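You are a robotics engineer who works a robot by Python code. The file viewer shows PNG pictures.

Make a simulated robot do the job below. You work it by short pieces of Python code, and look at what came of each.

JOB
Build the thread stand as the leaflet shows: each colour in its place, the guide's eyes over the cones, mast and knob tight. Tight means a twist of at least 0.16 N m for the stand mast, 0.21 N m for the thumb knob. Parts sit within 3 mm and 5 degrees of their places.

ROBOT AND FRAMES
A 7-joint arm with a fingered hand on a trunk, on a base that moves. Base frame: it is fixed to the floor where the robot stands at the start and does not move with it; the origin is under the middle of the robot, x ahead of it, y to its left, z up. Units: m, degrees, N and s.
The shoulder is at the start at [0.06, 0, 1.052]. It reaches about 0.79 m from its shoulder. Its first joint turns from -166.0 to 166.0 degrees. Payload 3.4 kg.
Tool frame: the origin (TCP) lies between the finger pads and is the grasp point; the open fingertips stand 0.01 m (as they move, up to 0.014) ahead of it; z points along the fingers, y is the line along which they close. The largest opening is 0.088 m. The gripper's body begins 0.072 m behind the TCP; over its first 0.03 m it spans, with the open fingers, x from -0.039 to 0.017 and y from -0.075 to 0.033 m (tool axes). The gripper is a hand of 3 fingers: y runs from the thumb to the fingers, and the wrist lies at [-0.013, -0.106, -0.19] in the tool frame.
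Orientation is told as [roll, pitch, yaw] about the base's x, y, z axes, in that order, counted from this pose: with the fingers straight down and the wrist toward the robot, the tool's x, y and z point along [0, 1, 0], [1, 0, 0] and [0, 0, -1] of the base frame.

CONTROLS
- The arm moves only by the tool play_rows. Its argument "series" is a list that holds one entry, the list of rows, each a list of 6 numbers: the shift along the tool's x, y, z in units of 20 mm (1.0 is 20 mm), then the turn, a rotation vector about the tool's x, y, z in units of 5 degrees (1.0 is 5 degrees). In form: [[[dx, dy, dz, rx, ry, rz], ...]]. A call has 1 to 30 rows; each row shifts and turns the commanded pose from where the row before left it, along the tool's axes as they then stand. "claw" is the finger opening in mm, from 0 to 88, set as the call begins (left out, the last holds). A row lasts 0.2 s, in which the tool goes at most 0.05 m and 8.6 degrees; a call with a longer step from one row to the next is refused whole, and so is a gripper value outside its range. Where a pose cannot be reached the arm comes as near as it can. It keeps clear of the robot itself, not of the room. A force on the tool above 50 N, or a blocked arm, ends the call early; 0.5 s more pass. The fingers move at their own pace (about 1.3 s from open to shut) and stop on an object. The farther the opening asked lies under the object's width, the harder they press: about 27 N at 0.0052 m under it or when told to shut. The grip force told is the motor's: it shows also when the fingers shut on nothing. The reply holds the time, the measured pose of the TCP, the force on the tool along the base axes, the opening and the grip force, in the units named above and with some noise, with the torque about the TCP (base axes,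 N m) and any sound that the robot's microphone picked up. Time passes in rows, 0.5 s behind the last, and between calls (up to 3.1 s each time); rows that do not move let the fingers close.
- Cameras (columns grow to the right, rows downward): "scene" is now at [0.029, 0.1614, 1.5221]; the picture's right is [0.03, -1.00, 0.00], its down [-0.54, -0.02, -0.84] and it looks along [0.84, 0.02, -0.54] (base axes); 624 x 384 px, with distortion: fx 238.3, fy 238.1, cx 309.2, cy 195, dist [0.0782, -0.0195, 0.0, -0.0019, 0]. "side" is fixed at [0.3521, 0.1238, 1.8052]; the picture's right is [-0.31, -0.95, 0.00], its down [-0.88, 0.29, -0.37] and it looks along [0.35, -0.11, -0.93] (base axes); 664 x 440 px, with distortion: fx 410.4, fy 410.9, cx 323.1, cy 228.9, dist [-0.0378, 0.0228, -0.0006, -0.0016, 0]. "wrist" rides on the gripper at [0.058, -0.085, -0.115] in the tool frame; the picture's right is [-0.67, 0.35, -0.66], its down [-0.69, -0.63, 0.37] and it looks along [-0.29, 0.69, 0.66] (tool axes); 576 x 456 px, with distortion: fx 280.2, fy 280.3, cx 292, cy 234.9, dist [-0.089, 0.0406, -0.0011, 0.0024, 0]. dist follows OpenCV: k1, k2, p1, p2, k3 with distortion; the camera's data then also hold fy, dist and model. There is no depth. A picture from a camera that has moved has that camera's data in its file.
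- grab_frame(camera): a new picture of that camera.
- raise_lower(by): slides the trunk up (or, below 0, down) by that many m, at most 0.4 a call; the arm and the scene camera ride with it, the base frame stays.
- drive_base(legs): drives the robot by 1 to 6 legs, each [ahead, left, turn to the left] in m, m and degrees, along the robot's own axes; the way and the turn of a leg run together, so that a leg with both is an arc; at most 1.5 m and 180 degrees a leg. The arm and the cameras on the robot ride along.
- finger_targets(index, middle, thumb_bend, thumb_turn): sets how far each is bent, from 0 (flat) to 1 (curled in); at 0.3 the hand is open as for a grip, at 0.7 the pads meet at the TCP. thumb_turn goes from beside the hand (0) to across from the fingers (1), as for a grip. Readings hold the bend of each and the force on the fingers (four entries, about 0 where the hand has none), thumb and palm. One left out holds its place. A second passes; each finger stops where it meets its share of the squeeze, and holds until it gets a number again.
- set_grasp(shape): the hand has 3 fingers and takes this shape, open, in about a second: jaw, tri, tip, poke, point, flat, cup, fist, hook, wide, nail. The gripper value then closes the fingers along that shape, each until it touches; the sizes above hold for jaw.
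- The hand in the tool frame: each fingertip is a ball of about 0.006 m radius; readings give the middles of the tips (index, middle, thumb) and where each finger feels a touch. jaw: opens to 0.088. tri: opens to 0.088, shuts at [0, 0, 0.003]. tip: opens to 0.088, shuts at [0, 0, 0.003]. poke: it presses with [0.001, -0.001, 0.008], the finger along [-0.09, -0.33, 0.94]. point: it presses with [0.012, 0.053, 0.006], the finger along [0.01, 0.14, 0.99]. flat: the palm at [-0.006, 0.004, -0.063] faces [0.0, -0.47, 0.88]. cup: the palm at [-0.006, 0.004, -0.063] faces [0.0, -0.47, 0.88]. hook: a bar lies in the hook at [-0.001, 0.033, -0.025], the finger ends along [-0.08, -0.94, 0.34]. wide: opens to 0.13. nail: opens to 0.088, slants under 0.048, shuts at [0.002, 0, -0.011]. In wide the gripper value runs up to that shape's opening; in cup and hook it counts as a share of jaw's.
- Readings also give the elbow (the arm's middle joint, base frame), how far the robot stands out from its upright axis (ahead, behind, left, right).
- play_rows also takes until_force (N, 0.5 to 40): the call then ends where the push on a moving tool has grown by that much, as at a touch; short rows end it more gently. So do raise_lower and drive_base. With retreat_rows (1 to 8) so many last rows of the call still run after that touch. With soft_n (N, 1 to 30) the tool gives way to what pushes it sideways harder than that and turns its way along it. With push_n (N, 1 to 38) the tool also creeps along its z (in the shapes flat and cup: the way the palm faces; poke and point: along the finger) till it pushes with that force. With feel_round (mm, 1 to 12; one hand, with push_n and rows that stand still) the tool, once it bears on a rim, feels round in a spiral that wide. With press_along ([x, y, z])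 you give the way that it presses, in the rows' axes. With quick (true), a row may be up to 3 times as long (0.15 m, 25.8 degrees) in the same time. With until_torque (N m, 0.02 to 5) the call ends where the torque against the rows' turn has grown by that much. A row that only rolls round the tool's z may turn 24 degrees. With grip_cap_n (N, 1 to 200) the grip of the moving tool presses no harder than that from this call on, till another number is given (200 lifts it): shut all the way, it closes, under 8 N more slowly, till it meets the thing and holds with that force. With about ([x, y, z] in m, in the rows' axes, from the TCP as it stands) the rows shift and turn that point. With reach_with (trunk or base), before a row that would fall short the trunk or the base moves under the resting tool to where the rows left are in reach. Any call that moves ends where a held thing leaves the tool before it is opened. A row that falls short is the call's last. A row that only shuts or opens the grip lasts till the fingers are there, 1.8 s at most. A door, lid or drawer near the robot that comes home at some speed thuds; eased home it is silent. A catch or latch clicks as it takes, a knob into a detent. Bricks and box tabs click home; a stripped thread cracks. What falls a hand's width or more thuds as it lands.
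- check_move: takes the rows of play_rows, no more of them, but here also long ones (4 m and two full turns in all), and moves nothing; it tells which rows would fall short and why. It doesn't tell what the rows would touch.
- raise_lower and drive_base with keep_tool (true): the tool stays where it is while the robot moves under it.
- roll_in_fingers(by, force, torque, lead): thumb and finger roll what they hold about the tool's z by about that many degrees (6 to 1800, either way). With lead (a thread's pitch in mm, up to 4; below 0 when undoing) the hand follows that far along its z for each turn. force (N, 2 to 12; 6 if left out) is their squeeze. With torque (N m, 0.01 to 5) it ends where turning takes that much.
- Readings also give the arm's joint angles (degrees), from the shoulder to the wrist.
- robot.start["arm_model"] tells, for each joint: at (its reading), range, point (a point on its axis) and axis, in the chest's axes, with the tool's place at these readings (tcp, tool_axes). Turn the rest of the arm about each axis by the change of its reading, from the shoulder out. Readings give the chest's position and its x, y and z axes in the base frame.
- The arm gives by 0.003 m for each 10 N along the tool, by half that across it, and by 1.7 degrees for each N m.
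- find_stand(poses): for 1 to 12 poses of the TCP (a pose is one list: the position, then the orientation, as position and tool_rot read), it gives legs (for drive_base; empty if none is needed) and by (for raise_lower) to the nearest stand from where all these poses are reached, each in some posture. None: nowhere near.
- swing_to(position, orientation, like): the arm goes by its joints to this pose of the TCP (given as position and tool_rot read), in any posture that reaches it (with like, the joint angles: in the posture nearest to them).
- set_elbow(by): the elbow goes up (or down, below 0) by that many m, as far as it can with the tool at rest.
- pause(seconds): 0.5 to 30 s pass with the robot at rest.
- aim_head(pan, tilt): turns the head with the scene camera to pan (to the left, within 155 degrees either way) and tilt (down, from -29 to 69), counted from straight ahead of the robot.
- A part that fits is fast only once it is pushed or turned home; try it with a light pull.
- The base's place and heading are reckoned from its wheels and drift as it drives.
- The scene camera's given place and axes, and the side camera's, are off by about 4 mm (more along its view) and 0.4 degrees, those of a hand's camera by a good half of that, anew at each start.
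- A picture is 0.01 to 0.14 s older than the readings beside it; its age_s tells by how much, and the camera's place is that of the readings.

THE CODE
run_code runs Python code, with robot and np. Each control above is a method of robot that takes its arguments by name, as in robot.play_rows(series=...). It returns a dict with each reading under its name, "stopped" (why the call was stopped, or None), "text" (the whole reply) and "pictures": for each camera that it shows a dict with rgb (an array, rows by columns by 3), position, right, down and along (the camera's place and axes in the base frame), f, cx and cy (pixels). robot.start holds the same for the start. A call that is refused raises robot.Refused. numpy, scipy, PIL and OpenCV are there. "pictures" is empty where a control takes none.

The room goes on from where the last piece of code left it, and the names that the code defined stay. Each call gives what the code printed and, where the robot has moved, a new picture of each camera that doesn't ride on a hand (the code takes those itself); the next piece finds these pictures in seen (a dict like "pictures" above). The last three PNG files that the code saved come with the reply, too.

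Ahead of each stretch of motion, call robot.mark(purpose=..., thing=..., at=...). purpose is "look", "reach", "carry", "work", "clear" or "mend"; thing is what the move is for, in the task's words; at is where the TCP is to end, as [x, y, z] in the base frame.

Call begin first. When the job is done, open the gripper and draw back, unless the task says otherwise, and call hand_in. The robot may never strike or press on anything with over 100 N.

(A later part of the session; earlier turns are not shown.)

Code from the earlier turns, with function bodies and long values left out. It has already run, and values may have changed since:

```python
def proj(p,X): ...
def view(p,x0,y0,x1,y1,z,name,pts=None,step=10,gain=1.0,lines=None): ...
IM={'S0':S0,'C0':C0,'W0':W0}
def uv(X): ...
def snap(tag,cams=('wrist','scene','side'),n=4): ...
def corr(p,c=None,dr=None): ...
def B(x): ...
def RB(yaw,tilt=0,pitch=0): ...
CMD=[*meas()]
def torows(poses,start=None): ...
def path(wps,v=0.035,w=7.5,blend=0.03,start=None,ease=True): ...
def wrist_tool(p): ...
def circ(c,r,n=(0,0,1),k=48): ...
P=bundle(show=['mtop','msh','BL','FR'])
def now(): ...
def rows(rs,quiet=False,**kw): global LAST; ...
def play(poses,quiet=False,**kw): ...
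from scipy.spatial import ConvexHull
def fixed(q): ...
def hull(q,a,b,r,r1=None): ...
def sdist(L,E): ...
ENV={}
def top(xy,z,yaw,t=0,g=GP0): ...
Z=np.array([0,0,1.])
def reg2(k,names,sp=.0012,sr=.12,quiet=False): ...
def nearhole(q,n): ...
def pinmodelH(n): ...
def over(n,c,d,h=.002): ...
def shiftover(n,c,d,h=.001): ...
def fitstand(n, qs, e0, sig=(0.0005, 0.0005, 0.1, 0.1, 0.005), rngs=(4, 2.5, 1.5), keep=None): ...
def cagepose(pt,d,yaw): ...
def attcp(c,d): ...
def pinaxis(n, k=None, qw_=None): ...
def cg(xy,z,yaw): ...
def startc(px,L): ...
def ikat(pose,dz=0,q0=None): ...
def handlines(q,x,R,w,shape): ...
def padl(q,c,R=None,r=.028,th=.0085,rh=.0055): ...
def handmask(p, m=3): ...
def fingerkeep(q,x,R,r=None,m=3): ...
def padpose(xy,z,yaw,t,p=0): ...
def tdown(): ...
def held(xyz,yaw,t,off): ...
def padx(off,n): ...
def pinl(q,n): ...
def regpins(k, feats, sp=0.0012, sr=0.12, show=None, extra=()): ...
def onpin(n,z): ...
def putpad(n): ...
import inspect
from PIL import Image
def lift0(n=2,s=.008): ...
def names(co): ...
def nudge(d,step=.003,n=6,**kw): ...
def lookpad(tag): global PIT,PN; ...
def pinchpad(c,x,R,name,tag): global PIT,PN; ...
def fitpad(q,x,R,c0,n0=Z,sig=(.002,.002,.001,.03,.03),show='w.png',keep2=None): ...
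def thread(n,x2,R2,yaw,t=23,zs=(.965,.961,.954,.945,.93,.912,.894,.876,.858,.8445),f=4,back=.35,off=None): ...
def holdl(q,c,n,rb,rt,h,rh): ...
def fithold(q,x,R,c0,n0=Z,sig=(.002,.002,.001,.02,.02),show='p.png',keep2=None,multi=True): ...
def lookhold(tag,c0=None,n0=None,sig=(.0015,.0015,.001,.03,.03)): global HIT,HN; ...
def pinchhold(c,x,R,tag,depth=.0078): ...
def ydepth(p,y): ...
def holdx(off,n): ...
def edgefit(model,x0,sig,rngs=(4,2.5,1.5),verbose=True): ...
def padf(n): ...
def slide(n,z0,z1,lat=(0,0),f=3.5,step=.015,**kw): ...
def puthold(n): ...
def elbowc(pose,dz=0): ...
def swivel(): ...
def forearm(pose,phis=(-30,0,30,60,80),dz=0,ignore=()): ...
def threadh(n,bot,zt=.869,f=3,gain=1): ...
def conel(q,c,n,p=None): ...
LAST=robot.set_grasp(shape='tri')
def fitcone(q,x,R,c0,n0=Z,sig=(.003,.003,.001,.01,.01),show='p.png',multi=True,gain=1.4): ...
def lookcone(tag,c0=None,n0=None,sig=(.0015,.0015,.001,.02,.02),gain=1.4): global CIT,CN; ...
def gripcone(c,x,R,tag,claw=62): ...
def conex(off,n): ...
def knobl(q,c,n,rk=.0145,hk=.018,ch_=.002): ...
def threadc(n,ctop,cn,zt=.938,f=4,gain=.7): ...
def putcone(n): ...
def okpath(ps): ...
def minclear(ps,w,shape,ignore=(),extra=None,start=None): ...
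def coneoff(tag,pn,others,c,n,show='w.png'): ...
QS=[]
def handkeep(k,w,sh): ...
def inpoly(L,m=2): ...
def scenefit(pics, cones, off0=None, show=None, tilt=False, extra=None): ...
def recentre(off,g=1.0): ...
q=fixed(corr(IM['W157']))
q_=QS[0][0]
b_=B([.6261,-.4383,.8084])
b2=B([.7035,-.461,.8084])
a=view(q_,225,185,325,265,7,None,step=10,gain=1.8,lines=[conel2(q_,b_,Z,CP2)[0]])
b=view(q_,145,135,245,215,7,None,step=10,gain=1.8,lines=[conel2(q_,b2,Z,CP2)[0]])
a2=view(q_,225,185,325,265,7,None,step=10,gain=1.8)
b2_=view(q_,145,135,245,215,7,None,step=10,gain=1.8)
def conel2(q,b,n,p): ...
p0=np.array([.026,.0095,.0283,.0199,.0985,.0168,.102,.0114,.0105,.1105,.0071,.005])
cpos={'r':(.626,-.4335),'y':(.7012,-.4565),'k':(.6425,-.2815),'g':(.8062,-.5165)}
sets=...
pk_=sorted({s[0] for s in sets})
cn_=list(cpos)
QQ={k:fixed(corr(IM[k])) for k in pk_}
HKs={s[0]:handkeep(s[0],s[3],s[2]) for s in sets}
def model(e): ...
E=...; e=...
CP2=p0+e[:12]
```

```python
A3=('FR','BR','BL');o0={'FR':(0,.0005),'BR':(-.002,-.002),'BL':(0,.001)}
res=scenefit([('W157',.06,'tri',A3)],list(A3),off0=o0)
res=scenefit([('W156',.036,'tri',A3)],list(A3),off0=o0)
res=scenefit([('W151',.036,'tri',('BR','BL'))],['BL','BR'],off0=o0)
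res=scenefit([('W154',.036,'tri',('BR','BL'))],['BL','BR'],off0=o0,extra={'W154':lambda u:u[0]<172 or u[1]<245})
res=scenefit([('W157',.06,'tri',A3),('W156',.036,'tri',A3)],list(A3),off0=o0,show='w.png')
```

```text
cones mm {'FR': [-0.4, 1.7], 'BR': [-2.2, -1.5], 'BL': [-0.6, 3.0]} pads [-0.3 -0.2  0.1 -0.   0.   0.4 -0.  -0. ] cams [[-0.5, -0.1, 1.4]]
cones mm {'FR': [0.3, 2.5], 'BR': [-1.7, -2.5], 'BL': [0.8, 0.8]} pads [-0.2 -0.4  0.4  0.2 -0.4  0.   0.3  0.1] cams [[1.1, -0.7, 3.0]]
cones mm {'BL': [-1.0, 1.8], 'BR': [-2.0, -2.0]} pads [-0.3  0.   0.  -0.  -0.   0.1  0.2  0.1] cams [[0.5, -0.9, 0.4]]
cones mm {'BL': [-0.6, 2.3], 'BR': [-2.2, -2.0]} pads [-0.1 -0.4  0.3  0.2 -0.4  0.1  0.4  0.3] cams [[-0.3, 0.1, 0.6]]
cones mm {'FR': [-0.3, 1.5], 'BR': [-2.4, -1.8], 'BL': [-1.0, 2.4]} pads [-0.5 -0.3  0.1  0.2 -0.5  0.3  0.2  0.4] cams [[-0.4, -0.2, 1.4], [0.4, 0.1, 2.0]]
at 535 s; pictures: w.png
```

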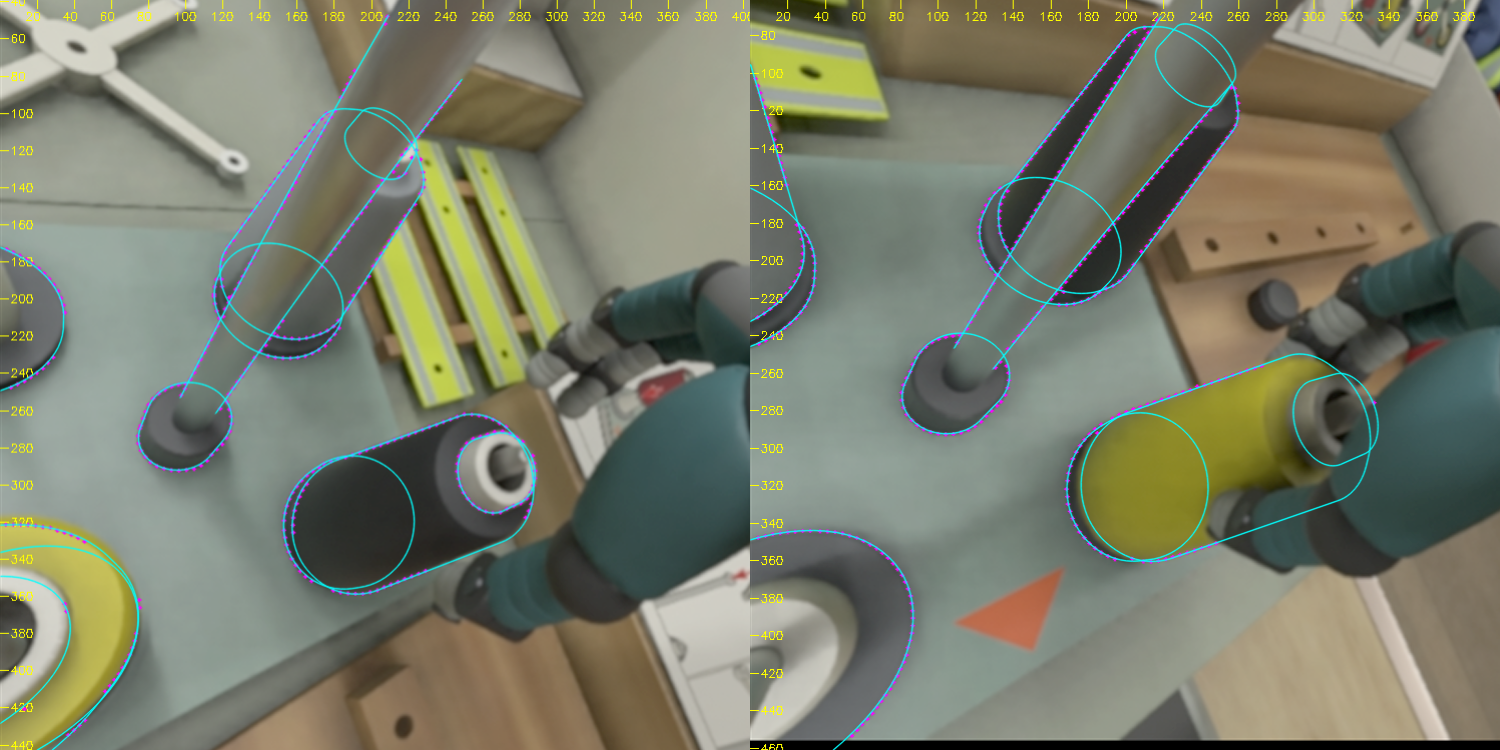

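```python
def conel(q,c,n,p=None): return conel2(q,c-n*CP2[9],n,CP2)
q=fixed(corr(IM['W157']));x,R=wrist_tool(IM['W157'])
c,n=fitcone(q,x,R,P['BR']+B([-.002,-.002,.12]),sig=(.002,.002,.002,.003,.003),show=None)
def gripcone(c,x,R,tag,claw=62,look=True):
    d=c-Z*.0235-R@np.array([0,-.0018,0])-x;print('corr',uv(d));assert np.linalg.norm(d[:2])<.008
    xa,Ra=CMD;dl=np.r_[d[:2],0]*.8
    fr=(.25,.6,.9,1) if d[2]<-.035 else (.6,1)
    r=play([(xa+dl*min(1,f_*2)+Z*d[2]*f_,Ra) for f_ in fr],claw=claw,quiet=True)
    if r['stopped'] or max(r['finger forces'])>1: print(r['text']);return
    r=rows([[0]*6]*3,claw=0,grip_cap_n=12);print(r['fingertips'])
    x,R=now()
    return lookcone(tag,x+R@[0,-.002,-.024],Z,sig=(.002,.002,.002,.005,.005))
q,x,R,c,n=gripcone(c,x,R,158,claw=60)
res=scenefit([('W158',.036,'tri',A3)],list(A3),off0={'FR':(-.0003,.0016),'BR':(-.002,-.002),'BL':(-.001,.0024)},show='w.png')
```

```text
cone top [ 0.7553 -0.1783  0.9436] bottom [ 0.7555 -0.1784  0.8336] tilt [-0.1  0.1] in tool [0.0019 0.     0.0065] [ 0.    -0.001 -1.   ] [212, 127, 73]
corr [ 0.0005  0.0026 -0.03  ]
t 538.5 uv [ 0.7561 -0.1788  0.9212] rot [ 0.   0.  31.8] F [0.5 0.3 0.2] T [-0.009  0.004 -0.01 ] w 0.0358 gf 9.9 ff [4.3, 3.5, 0.0, 0.1, 7.9, 0.0] q [-15.3, 28.8, -20.2, 99.1, 57.8, 33.3, -75.7] stopped: None
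   | mean force: [-0.18, -0.04, -0.03]
   | touch: [[0.0053, 0.0206, 0.004], [-0.0073, 0.018, 0.0039], [-0.0014, -0.0216, 0.0027]]
   | joints allow a turn about the tool's z of: [150.0, -90.0]
    cam [ 0.7566 -0.1787  0.9208] [-0.06 -0.03 31.86]    fk [ 0.7589 -0.1787  0.9214] [-0.07  0.02 31.72]    fused [ 0.7572 -0.1787  0.9211] [-0.04 -0.   31.79]
[[0.0065, 0.0225, 0.0032], [-0.0074, 0.0221, 0.0016], [0.0001, -0.026, 0.0014]]
cone top [ 0.7556 -0.1788  0.9445] bottom [ 0.7552 -0.1789  0.8345] tilt [0.2 0.1] in tool [ 0.0004 -0.0009 -0.0237] [-0.002  0.004 -1.   ] [186, 41, 11]
cones mm {'FR': [-0.7, 2.0], 'BR': [-1.7, -1.5], 'BL': [-0.7, 3.1]} pads [-0.3 -0.1  0.1  0.   0.   0.3  0.  -0. ] cams [[-0.0, 0.5, 0.2]]
at 538 s; pictures: scene, side, p.png, w.png
```

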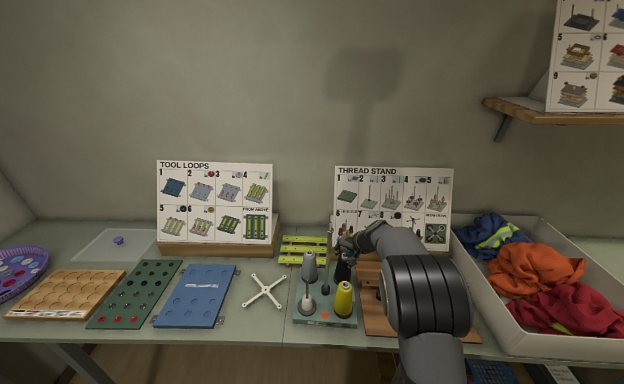

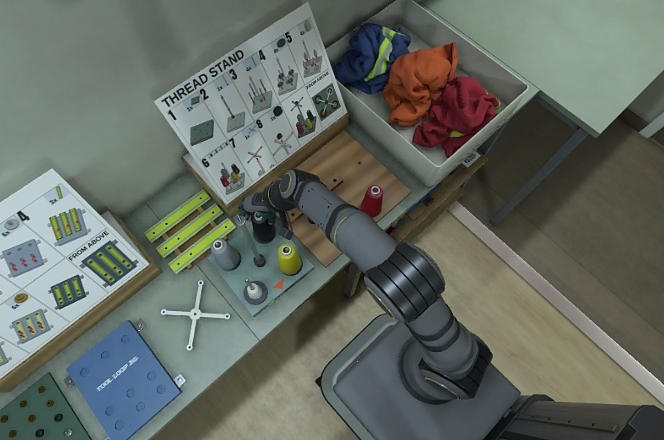

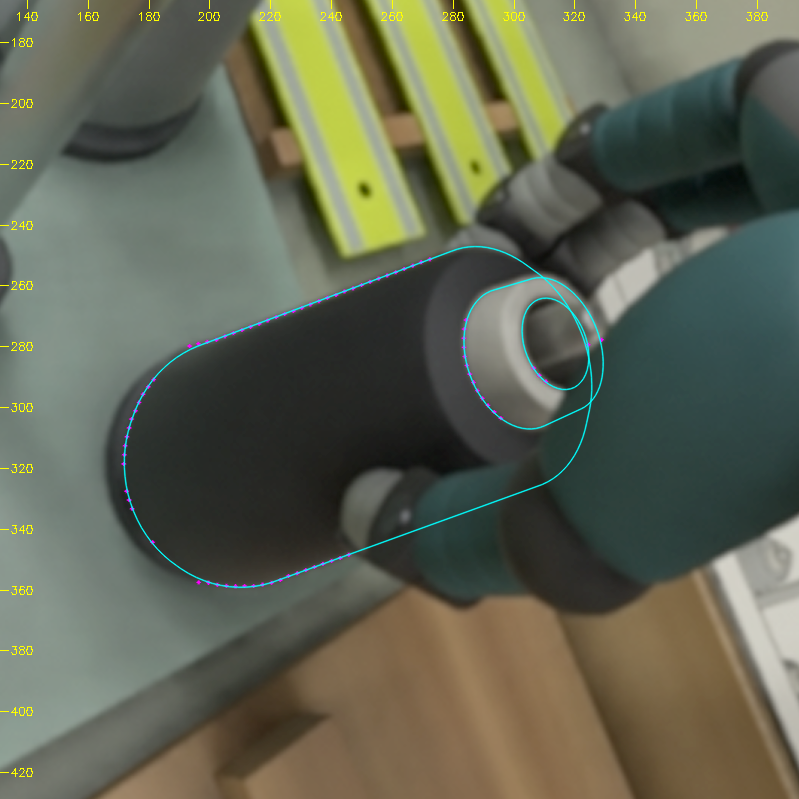

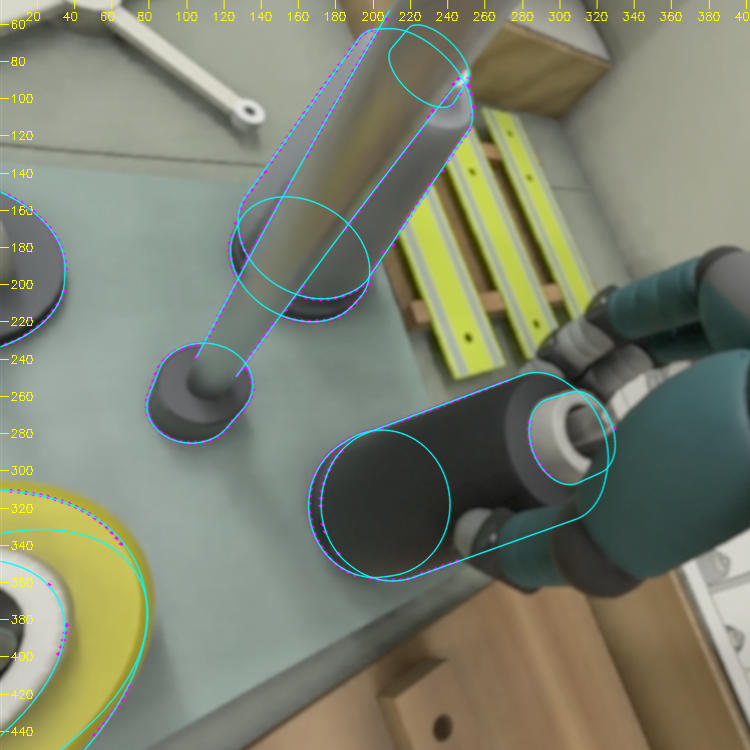

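```python
r=recentre((-.0021,-.0018),g=.85)
snap(159,('wrist',),n=6)
res=scenefit([('W159',.036,'tri',A3)],list(A3),off0={'FR':(-.0003,.0016),'BR':(0,0),'BL':(-.001,.0024)},show='w.png',tilt=True)
```

```text
t 539.6 uv [ 0.7573 -0.1776  0.9203] rot [-0.1 -0.  31.7] F [-0.3 -1.1  2.5] T [-0.01   0.026 -0.01 ] w 0.0359 gf 12.3 ff [5.1, 5.0, 0.1, 0.0, 10.6, 0.1] q [-15.4, 29.2, -20.1, 98.6, 57.7, 33.4, -75.3] stopped: None
   | touch: [[0.0048, 0.0193, 0.0034], [-0.0064, 0.0192, 0.0034], [-0.0009, -0.0218, 0.0031]]
   | joints allow a turn about the tool's z of: [150.0, -80.0]
    cam [ 0.7589 -0.1774  0.9207] [-0.05 -0.03 31.75]    fk [ 0.7601 -0.1766  0.9208] [ 0.07  0.05 31.78]    fused [ 0.7588 -0.1772  0.9206] [-0.03  0.01 31.74]
    aim [ 0.759  -0.1772  0.9203]
cones mm {'FR': [-0.3, 1.3, -5.1, 7.7], 'BR': [0.3, -1.3, -1.5, 1.2], 'BL': [-0.6, 3.0, 0.5, 2.4]} pads [-0.3 -0.1  0.   0.1  0.1  0.4 -0.   0. ] cams [[-0.6, -0.0, 0.0]]
at 540 s; pictures: scene, side, w.png
```

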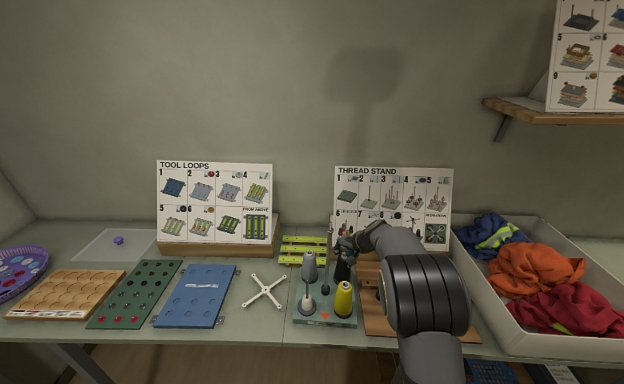

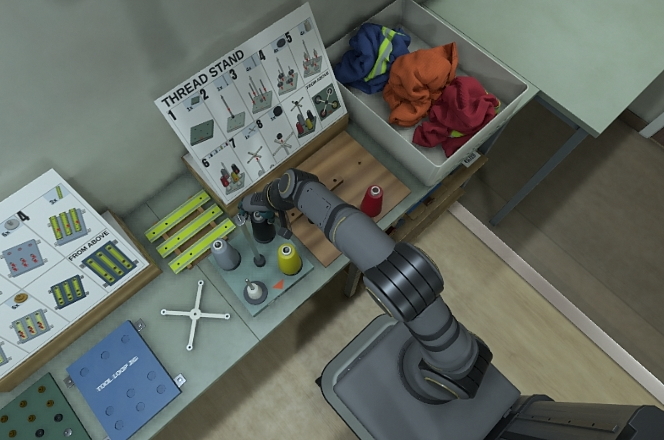

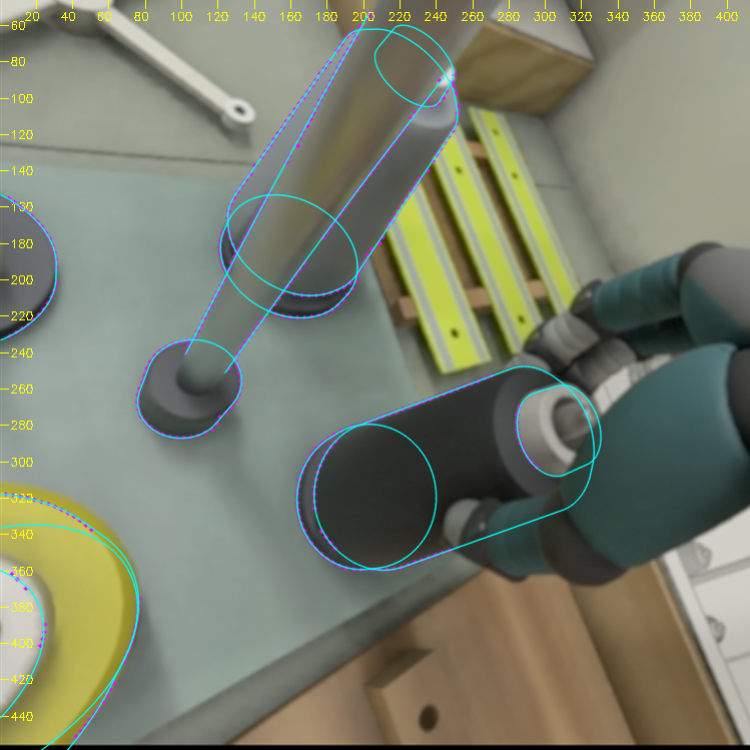

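```python
xa,Ra=CMD
rd=(.626,-.4342)
hov=top(rd,.925,-72)
wps=[(xa+B([0,0,.035]),Ra),(xa+B([0,-.02,.062]),RB(28)),top((.70,-.33),.99,-20),top((.634,-.424),.965,-68),top(rd,.945,-72),hov]
ps=path(wps,v=.04,w=8,blend=.02)
mc=minclear(ps,.06,'jaw');ok=okpath(ps);print(forearm(hov))
if mc>6 and ok:
    robot.mark(purpose='reach',thing='red thread cone',at=[float(v) for v in top(rd,.894,-72)[0]])
    r=rows([[0]*6]+torows(ps),claw=60)
    snap(160,n=6)
    q=fixed(corr(IM['W160']));x,R=wrist_tool(IM['W160'])
    c,n=fitcone(q,x,R,B([*rd,.9183]))
    res=scenefit([('S160',0,'',A3)],list(A3),off0={'FR':(-.0003,.0016),'BR':(0,-.001),'BL':(-.001,.0024)},show='s.png')
```

```text
clearance [(7.4, 'coneBR', 'tip', 0), (9.2, 'red', 'tip', 16), (23.6, 'pinBR', 'tip', 0), (50.8, 'holdBR', 'tip', 0), (54.0, 'collar', 'cam', 1)]
17 every row is in reach
d0.349 -30:166red/j32 0:166red/j41 30:166red/j60 60:166red/j82 80:166red/j96
t 544.9 uv [ 0.6273 -0.4328  0.923 ] rot [  0.2   0.2 -71.8] F [ 0.3 -0.7  0.8] T [ 0.009 -0.004  0.   ] w 0.059 gf 0.0 ff [0.1, 0.0, 0.1, 0.0, 0.0, 0.0] q [-48.2, 39.3, -76.7, 119.6, 19.5, 26.7, 39.8] stopped: None
   | joints allow a turn about the tool's z of: [150.0, -30.0]
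    cam [ 0.6291 -0.4345  0.9224] [  0.13   0.18 -71.63]    fk [ 0.6296 -0.4331  0.9219] [  0.14   0.29 -71.79]    fused [ 0.6286 -0.4335  0.9224] [  0.15   0.22 -71.74]
cone top [ 0.6273 -0.4345  0.9189] bottom [ 0.6272 -0.4344  0.8089] tilt [ 0.  -0.1] in tool [-0.0017 -0.0006  0.0035] [ 0.002 -0.002 -1.   ] [235, 126, 75]
cones mm {'FR': [-2.3, 3.3], 'BR': [-4.2, 0.9], 'BL': [-5.3, 1.9]} pads [ 0.   0.   0.1 -0.   0.   0.1  0.   0. ] cams [[0.6, -0.2, -0.1]]
at 545 s; pictures: scene, side, p.png, s.png
```

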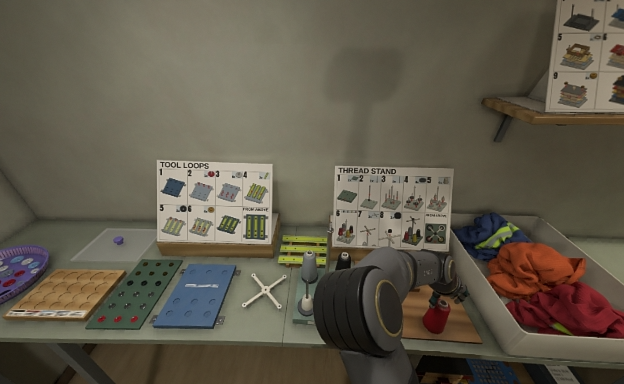

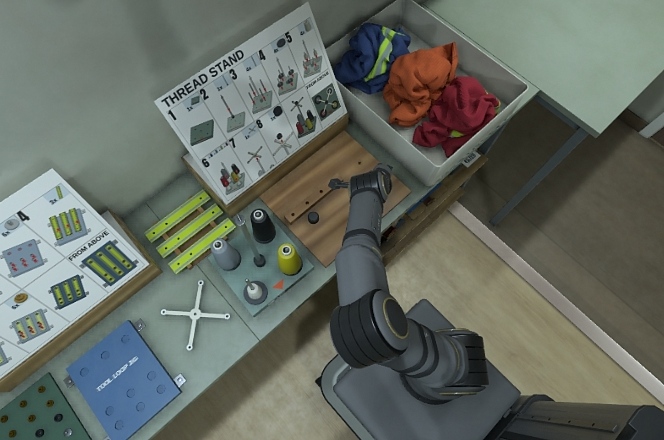

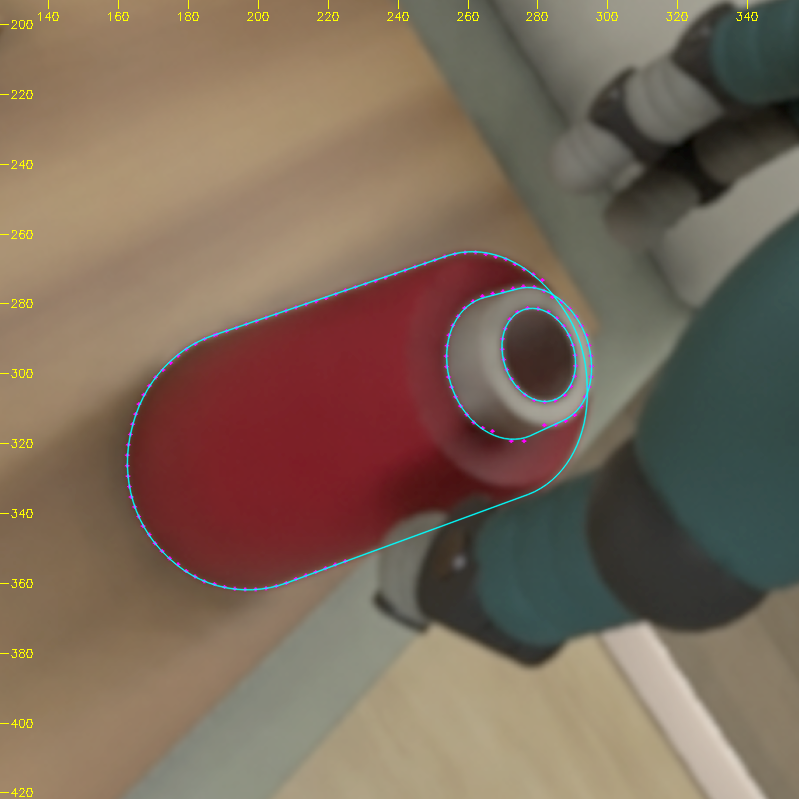

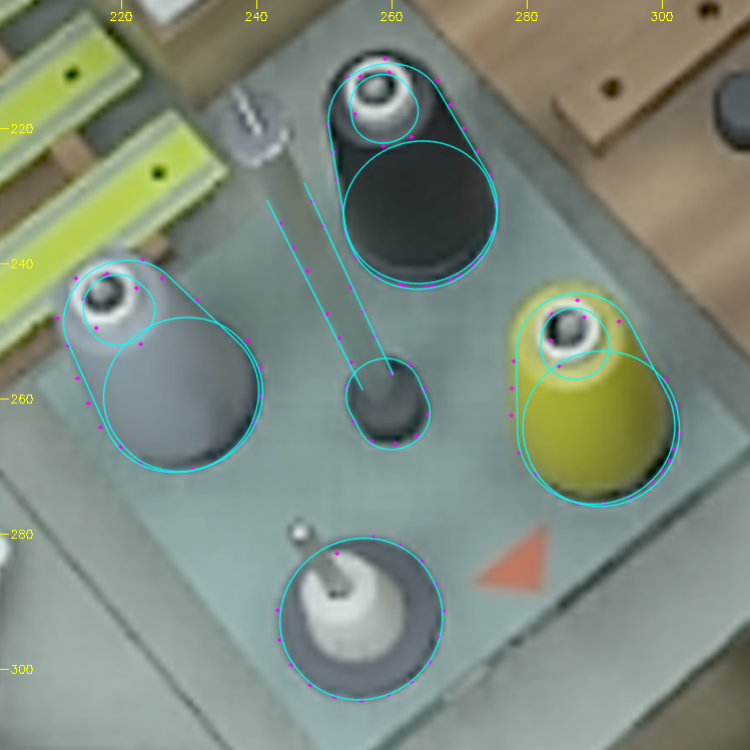

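```python
q,x,R,c,n=gripcone(c,x,R,161,claw=60)
ENV.pop('red',None)
t=uv(P['FL']);l=lift0(1,.01);YB=-78
wps=[held([.625,-.43,1.02],-72,0,CIT),held([.618,-.35,1.088],-74,0,CIT),held([.615,-.13,1.092],YB,0,CIT),held([t[0]-.015,t[1]-.004,1.087],YB,0,CIT),held([t[0],t[1],1.073],YB,0,CIT)]
ps=l+path(wps,start=l[-1],v=.038,blend=.02)
mc=minclear(ps,.04,'jaw',extra=conex(CIT,CN),ignore=('tray','table'))
dn=[held([t[0],t[1],z],YB,0,CIT) for z in (1.073,1.04,1.01,.98,.943)]
mc2=minclear(dn,.062,'jaw',start=dn[0]);ok=okpath(ps+dn[1:])
if min(mc,mc2)>6 and ok and LAST['gripper_force']>7:
    robot.mark(purpose='carry',thing='red thread cone to the front-left pin',at=[float(v) for v in dn[-1][0]])
    r=play(ps)
    q,x,R,c,n=lookcone(162)
    print('pin',uv(P['FL']),swivel())
    view(q,0,0,576,456,2,'w.png',step=20,gain=1.3,lines=pinl(q,'FL')+[proj(q,circ(P['FL']+[0,0,.0092],.0284))]);
```

```text
corr [-0.0013 -0.0017 -0.027 ]
t 547.6 uv [ 0.6281 -0.4337  0.8962] rot [  0.2   0.2 -71.7] F [ 0.4  0.5 -1.2] T [ 0.01  -0.026  0.02 ] w 0.0366 gf 8.5 ff [3.7, 3.8, 0.1, 0.0, 7.1, 0.1] q [-44.8, 41.1, -71.7, 120.6, 21.4, 22.7, 40.1] stopped: None
   | mean force: [0.21, 0.01, 0.22]
   | touch: [[0.0062, 0.0187, 0.0031], [-0.0063, 0.0202, 0.0041], [0.0015, -0.0218, 0.003]]
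   | joints allow a turn about the tool's z of: [150.0, -30.0]
    cam [ 0.6271 -0.4344  0.896 ] [  0.1    0.18 -71.63]    fk [ 0.6294 -0.4327  0.8964] [  0.19   0.23 -71.72]    fused [ 0.6282 -0.4336  0.8962] [  0.16   0.2  -71.69]
[[0.0073, 0.0223, 0.0035], [-0.0071, 0.0226, 0.0023], [-0.0004, -0.0262, 0.0023]]
cone top [ 0.6261 -0.4347  0.9183] bottom [ 0.626  -0.4344  0.8083] tilt [ 0.  -0.2] in tool [-0.001  -0.0002 -0.0223] [ 0.001 -0.    -1.   ] [227, 41, 15]
clearance [(10.5, 'pinFL', 'cone', 15), (24.6, 'collar', 'fing', 15), (26.7, 'mast', 'fing', 15), (28.4, 'pinFR', 'cone', 11), (35.7, 'coneFR', 'cone', 10)]
clearance [(21.4, 'pinFL', 'thumb', 4), (22.7, 'collar', 'fing', 0), (24.7, 'mast', 'fing', 0), (38.2, 'coneFR', 'fing', 4), (43.5, 'holdFL', 'tip', 4)]
20 every row is in reach
t 551.3 uv [ 0.6526 -0.0615  1.0488] rot [ -0.3  -0.1 -78.2] F [ 0.7  0.3 -0.6] T [-0.01   0.026  0.01 ] w 0.0346 gf 12.0 ff [5.3, 5.0, 0.0, 0.0, 10.0, 0.0] q [-82.3, 61.1, -91.3, 75.5, 25.3, 92.3, 79.3] stopped: None
   | touch: [[0.0066, 0.0193, 0.0046], [-0.0059, 0.0202, 0.0047], [0.0014, -0.0206, 0.0033]]
   | joints allow a turn about the tool's z of: [30.0, -220.0]
    cam [ 0.6522 -0.0624  1.0474] [ -0.29  -0.16 -78.11]    fk [ 0.6517 -0.0632  1.0489] [ -0.25  -0.14 -78.14]    fused [ 0.6522 -0.0624  1.0484] [ -0.28  -0.13 -78.15]
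    aim [ 0.6524 -0.0629  1.0507]
cone top [ 0.6521 -0.0627  1.0691] bottom [ 0.6501 -0.0626  0.9592] tilt [ 1.  -0.1] in tool [-0.0003  0.0003 -0.0217] [ 0.012  0.008 -1.   ] [226, 41, 17]
pin [ 0.6513 -0.063   0.825 ] -70.72111070302037
at 551 s; pictures: scene, side, p.png, w.png
```

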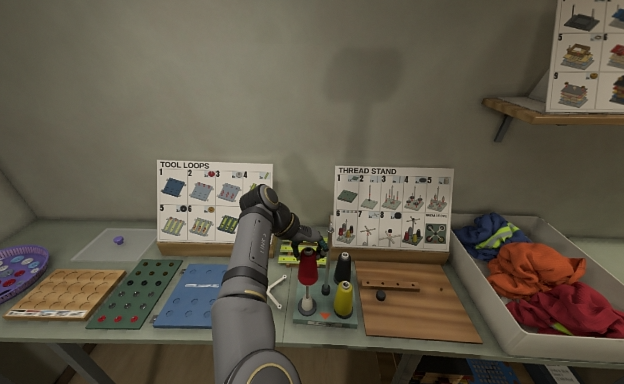

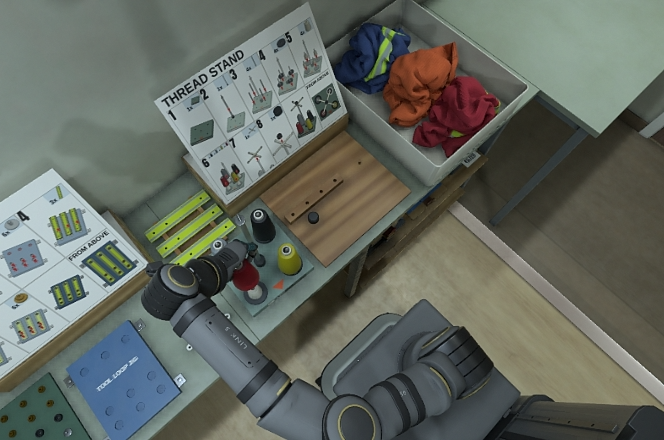

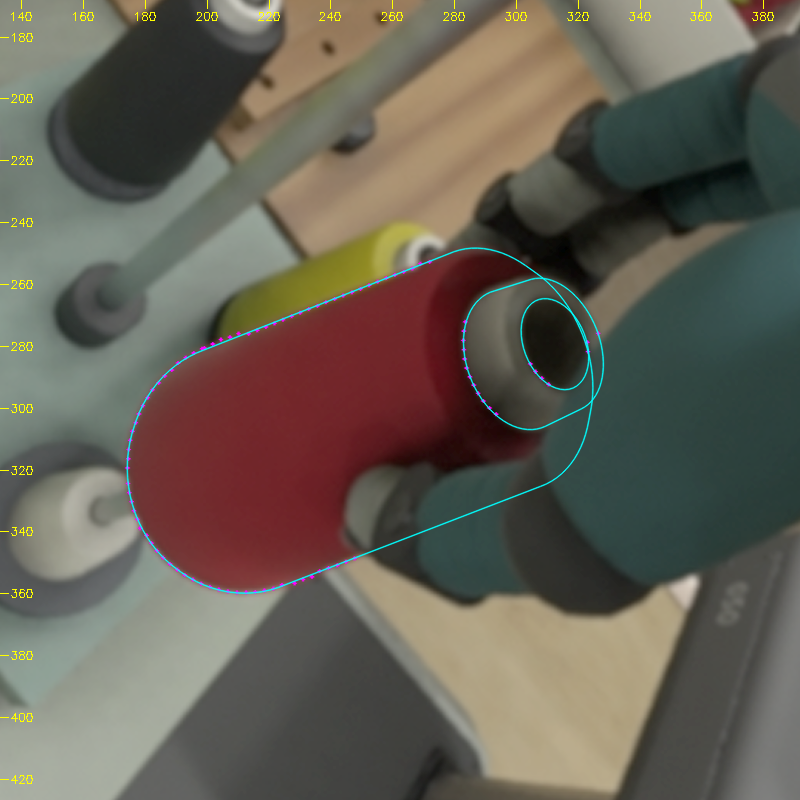

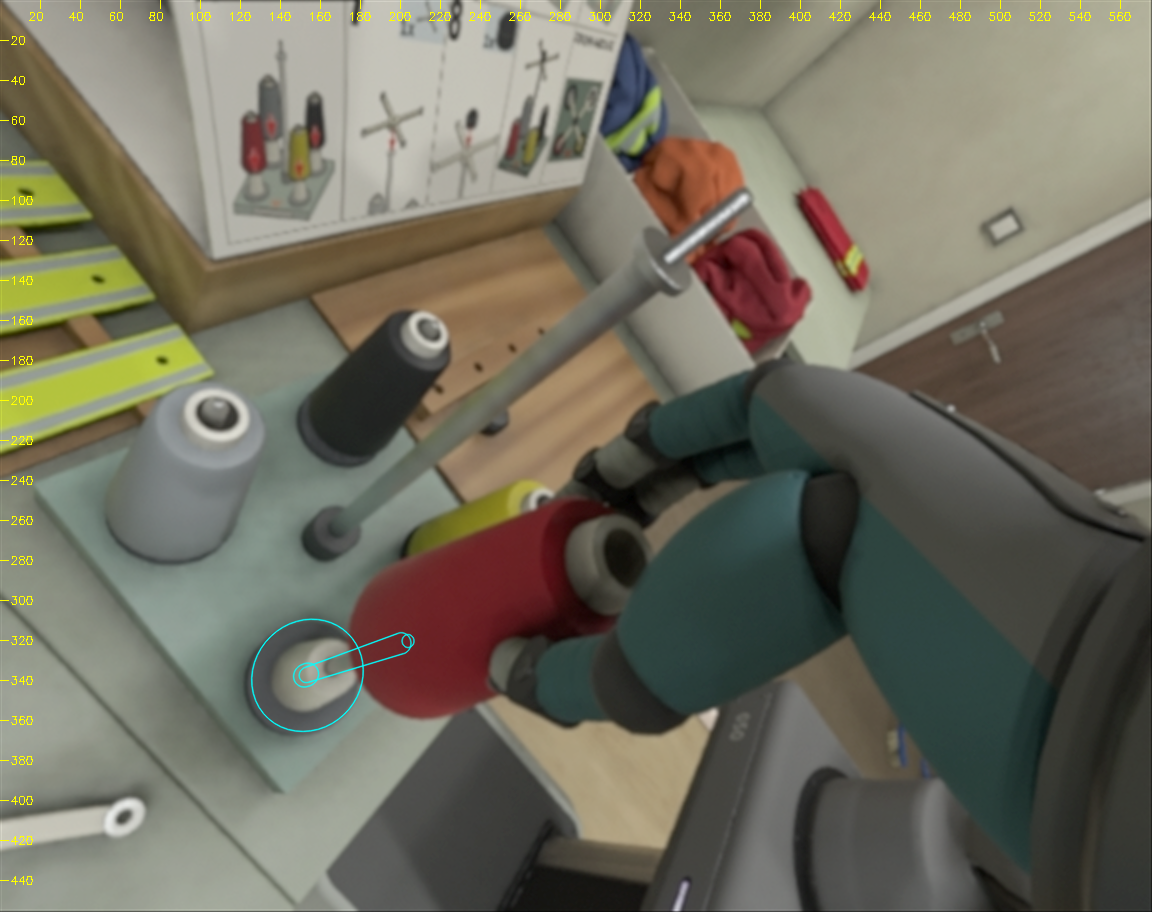

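```python
res=scenefit([('W162',.036,'tri',A3)],list(A3),off0={'FR':(-.0003,.0016),'BR':(0,-.001),'BL':(-.001,.0024)},show='s.png',extra={'W162':inpoly(conel(q,c,n)[0],2)})
r=threadc('FL',c,n,zt=.9485,gain=.5)
A4=('FR','BR','BL','FL')
q,x,R,c,n=lookcone(163)
```

```text
cones mm {'FR': [0.4, 2.1], 'BR': [-0.0, -2.2], 'BL': [-1.1, 1.9]} pads [-0.2  0.1  0.2 -0.1 -0.2  0.4  0.1  0. ] cams [[-0.3, -1.5, 1.0]]
corr [0. 0. 0.] gap 0.0066335828100214655
t 556.6 uv [ 0.6515 -0.0631  0.9301] rot [ -0.3   0.  -78.2] F [-0.4  0.7 -0.9] T [-0.023  0.021 -0.02 ] w 0.0346 gf 12.1 ff [6.4, 4.7, 0.0, 0.1, 10.8, 0.0] q [-84.7, 70.4, -83.1, 87.0, 33.0, 78.7, 83.7] stopped: None
   | touch: [[0.0072, 0.019, 0.0043], [-0.0065, 0.0198, 0.005], [0.0004, -0.0226, 0.0033]]
   | joints allow a turn about the tool's z of: [80.0, -100.0]
    cam [ 0.653  -0.0636  0.9293] [ -0.26  -0.02 -78.09]    fk [ 0.6537 -0.0633  0.9307] [ -0.25  -0.05 -78.11]    fused [ 0.6527 -0.0634  0.93  ] [ -0.27  -0.02 -78.14]
    aim [ 0.6522 -0.0624  0.9277]
cone top [ 0.6529 -0.064   0.9506] bottom [ 0.6517 -0.0631  0.8406] tilt [ 0.6 -0.5] in tool [-0.0003  0.0004 -0.0213] [ 0.004  0.011 -1.   ] [222, 43, 15]
at 557 s; pictures: scene, side, s.png, p.png
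```

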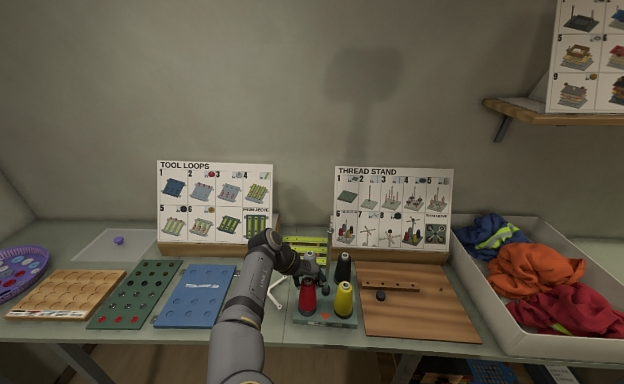

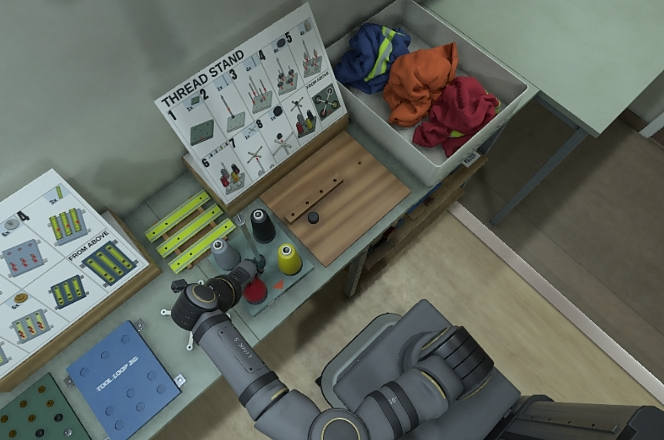

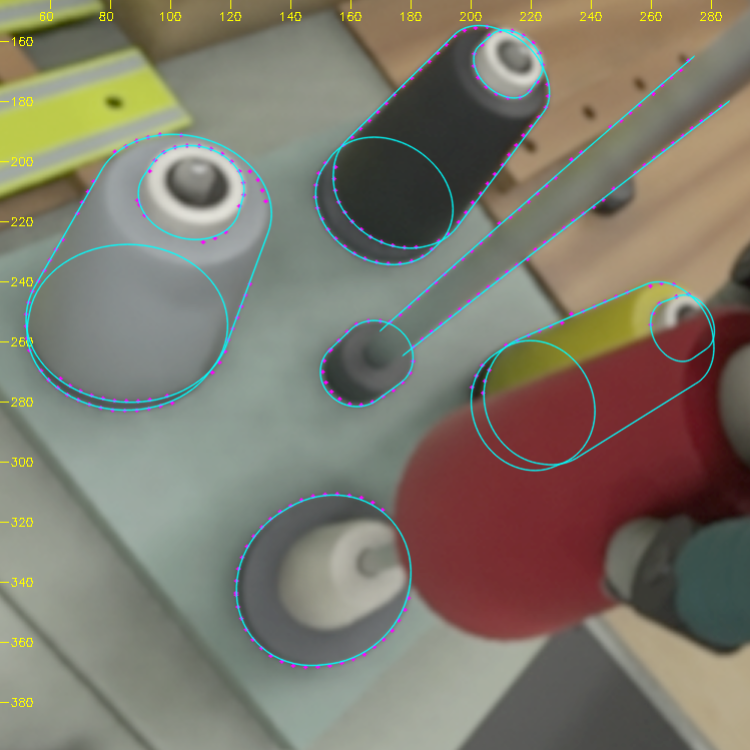

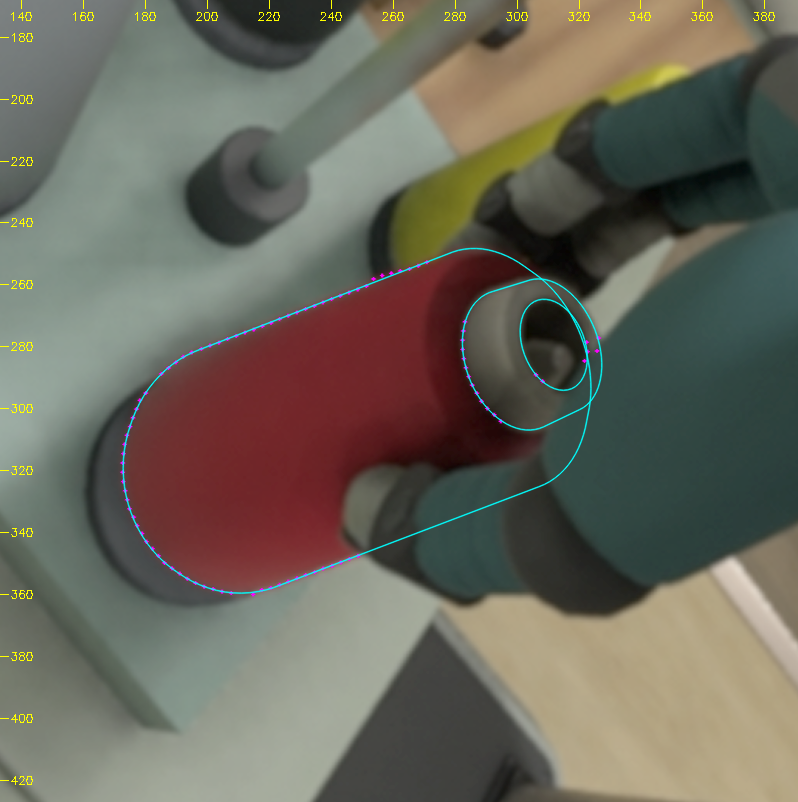

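```python
src=inspect.getsource(scenefit).replace("b=np.r_[P[n][:2],PADZ]","b=np.r_[P[n][:2],PADZ+CDZ.get(n,0)]")
exec(compile(src,'scenefit_src','exec'),globals())
for dz_ in (.006,.0075):
    CDZ={'FL':dz_}
    res=scenefit([('W163',.036,'tri',A4)],list(A4),off0={'FR':(0,.002),'BR':(0,-.0017),'BL':(-.001,.0024),'FL':(.001,-.001)},show='s.png',tilt=True)
CDZ={}
```

```text
cones mm {'FR': [0.5, 3.2, 1.6, -0.0], 'BR': [-0.1, -2.3, -0.0, -0.3], 'BL': [-0.9, 1.5, 0.0, 0.1], 'FL': [0.4, -1.3, 7.4, -4.7]} pads [-0.4 -0.2  0.2 -0.  -0.3  0.4  0.2  0.1] cams [[-0.4, -0.9, 0.3]]
cones mm {'FR': [0.5, 3.1, 1.7, -0.0], 'BR': [-0.0, -2.5, 0.3, -1.1], 'BL': [-0.9, 1.6, 1.3, -1.6], 'FL': [0.5, -0.9, 8.9, 1.3]} pads [-0.4 -0.2  0.2 -0.1 -0.4  0.4  0.2  0.1] cams [[-0.3, -0.9, 0.6]]
at 557 s; pictures: s.png
```

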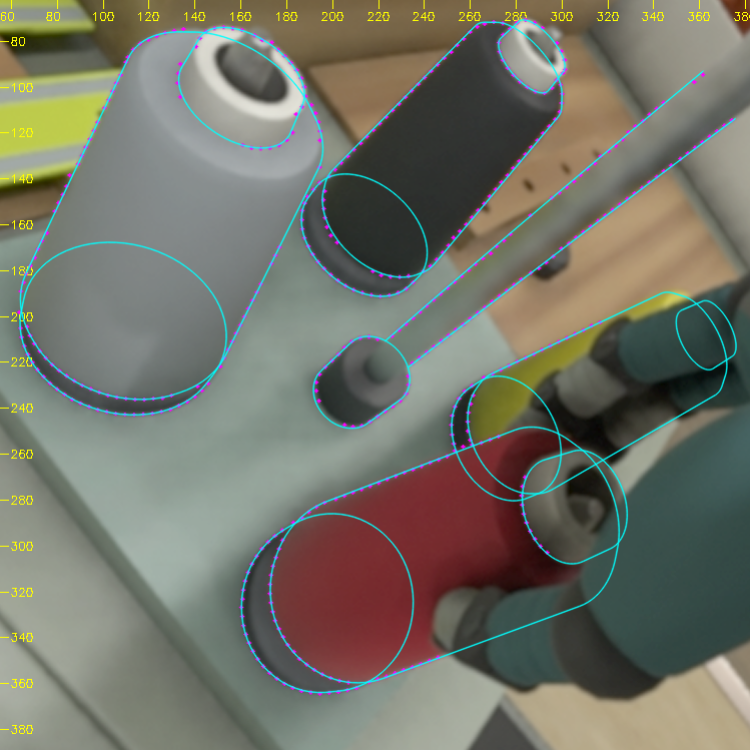

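```python
r=nudge([-.0006,.0009,0],step=.003,n=5,until_force=3)
snap(164,n=6)
src=src.replace("NC=4 if tilt else 2","NC=4 if tilt else 3").replace("b+B([a[0],a[1],0])","b+B([a[0],a[1],0 if tilt else a[2]])").replace("([.003,.003,.005,.005][:NC])","([.003,.003,.005,.005] if tilt else [.003,.003,.001])")
exec(compile(src,'scenefit_src','exec'),globals())
o0={'FR':(0,.002),'BR':(0,-.0017),'BL':(-.001,.002),'FL':(0,0)}
res=scenefit([('W164',.036,'tri',A4)],list(A4),off0=o0,show='s.png')
redk=inpoly(np.array([[165,270],[300,235],[335,260],[335,330],[215,372],[168,345]]),0)
res=scenefit([('W164',.036,'tri',A4),('W162',.036,'tri',A3),('W159',.036,'tri',A3)],list(A4),off0=o0,extra={'W162':redk})
```

```text
t 558.3 uv [ 0.6501 -0.0627  0.9225] rot [ -0.2   0.  -78.2] F [ 0.4  0.1 -0.1] T [ 0.01  -0.026  0.02 ] w 0.0347 gf 12.1 ff [6.3, 4.7, 0.1, 0.0, 11.1, 0.0] q [-85.1, 70.8, -82.5, 87.7, 33.4, 78.0, 84.2] stopped: stopped in row 5: the force on the tool changed by as much as was asked; the commanded pose now lies on the row's line, as far along as the tool got
   | touch: [[0.0077, 0.0187, 0.0033], [-0.0063, 0.0193, 0.0026], [0.0016, -0.0222, 0.0027]]
   | joints allow a turn about the tool's z of: [80.0, -90.0]
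   | stopped in row 5: the force on the tool changed by as much as was asked; the commanded pose now lies on the row's line, as far along as the tool got
    cam [ 0.651  -0.0634  0.9229] [ -0.18   0.   -78.13]    fk [ 0.6516 -0.0624  0.9234] [ -0.21   0.03 -78.18]    fused [ 0.6509 -0.0629  0.9229] [ -0.2    0.01 -78.18]
    aim [ 0.6521 -0.0625  0.9171]
cones mm {'FR': [0.4, 2.6, -0.2], 'BR': [0.3, -3.5, -0.4], 'BL': [-0.9, 1.6, 0.4], 'FL': [-0.9, 0.2, 0.1]} pads [-0.4 -0.2  0.2 -0.1 -0.3  0.4  0.2  0.1] cams [[-0.1, -0.3, -0.3]]
cones mm {'FR': [-0.3, 1.9, -1.1], 'BR': [-0.2, -1.3, 1.0], 'BL': [-1.1, 2.7, 1.2], 'FL': [-1.1, 1.2, 0.8]} pads [-0.5  0.4  0.2  0.1 -0.2  1.   0.1  0.1] cams [[-0.2, 0.8, 0.5], [-0.2, -0.7, 1.9], [-0.4, -0.2, 1.0]]
at 558 s; pictures: scene, side, s.png
```

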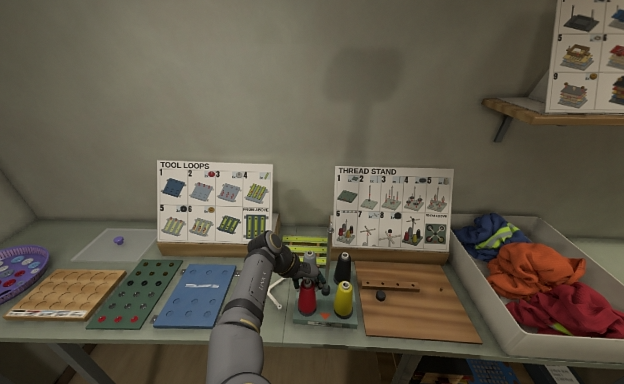

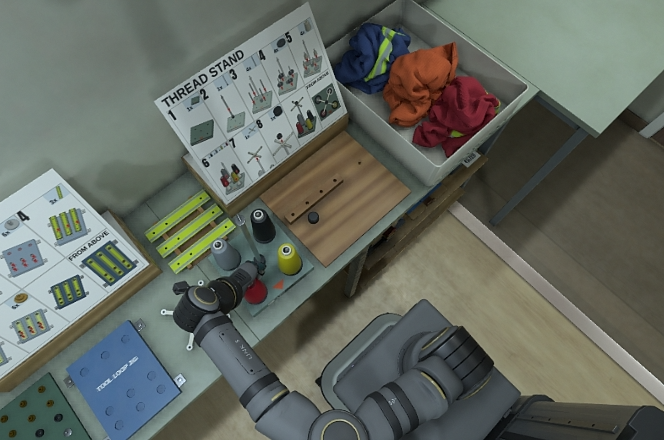

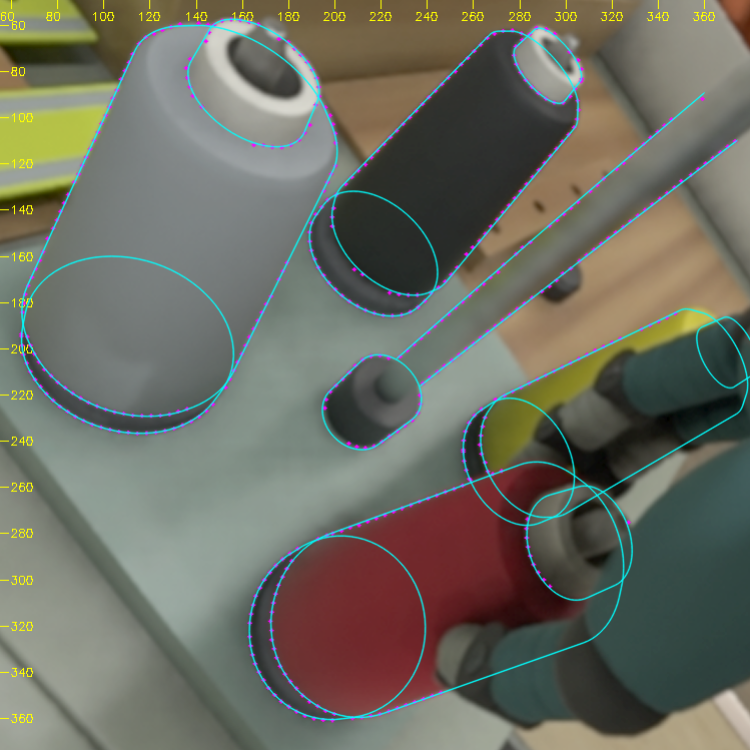

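```python
putcone('FL')
xa,Ra=CMD
gp=uv(P['BL'])[:2]+[-.001,.002]+uv(RB(-55)@np.array([0,.0018,0]))[:2]
hov=top(gp,.952,-55,g=np.zeros(3))
wps=[(xa+B([0,0,.035]),Ra),(xa+B([.004,.016,.064]),RB(-76)),top((.71,-.035),.99,-64),top(gp+[-.004,.006],.985,-56),top(gp,.972,-55,g=np.zeros(3)),hov]
ps=path(wps,v=.035,w=8,blend=.015)
mc=minclear(ps,.06,'jaw');ok=okpath(ps+[top(gp,.921,-55)]);print(forearm(hov,(-70,-30,0)))
if mc>6 and ok:
    robot.mark(purpose='mend',thing='grey thread cone, off its pin axis',at=[float(v) for v in top(gp,.921,-55)[0]])
    r=rows([[0]*6]+torows(ps),claw=60)
    snap(165,n=6)
    q=fixed(corr(IM['W165']));x,R=wrist_tool(IM['W165'])
    c,n=fitcone(q,x,R,P['BL']+B([-.001,.002,.12]),sig=(.002,.002,.002,.003,.003),show='p.png')
    res=scenefit([('W165',.06,'tri',A4)],list(A4),off0=o0,show='s.png')
```

```text
clearance [(9.1, 'coneFL', 'tip', 0), (11.4, 'coneBL', 'tip', 7), (23.1, 'pinFL', 'tip', 1), (23.3, 'mast', 'fing', 3), (23.9, 'pinBL', 'tip', 6)]
9 every row is in reach
d0.511 -70:80mast/j74 -30:78mast/j70 0:72mast/j75
t 561.7 uv [ 0.7615 -0.0653  0.9506] rot [ -0.   -0.5 -55. ] F [-0.1  0.5 -0.2] T [-0.026 -0.01  -0.03 ] w 0.0595 gf 0.0 ff [0.0, 0.1, 0.0, 0.0, 0.1, 0.0] q [-66.5, 68.7, -77.7, 68.2, 32.8, 67.8, 63.8] stopped: None
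   | joints allow a turn about the tool's z of: [30.0, -160.0]
    cam [ 0.7637 -0.0668  0.9518] [  0.03  -0.37 -54.76]    fk [ 0.7646 -0.0661  0.9525] [  0.17  -0.35 -54.86]    fused [ 0.7633 -0.0661  0.9516] [  0.07  -0.41 -54.88]
cone top [ 0.7604 -0.0647  0.9461] bottom [ 0.7605 -0.0644  0.8361] tilt [-0.  -0.1] in tool [-0.0014 -0.0037  0.0057] [-0.001  0.008 -1.   ] [208, 98, 71]
cones mm {'FR': [0.6, 2.6, 0.7], 'BR': [-0.6, -0.9, -0.1], 'BL': [-1.0, 2.0, 0.2], 'FL': [-0.8, 0.6, -0.1]} pads [-0.2  0.1  0.1  0.  -0.1  0.1  0.2 -0. ] cams [[-0.1, -0.6, -1.1]]
at 562 s; pictures: scene, side, p.png, s.png
```

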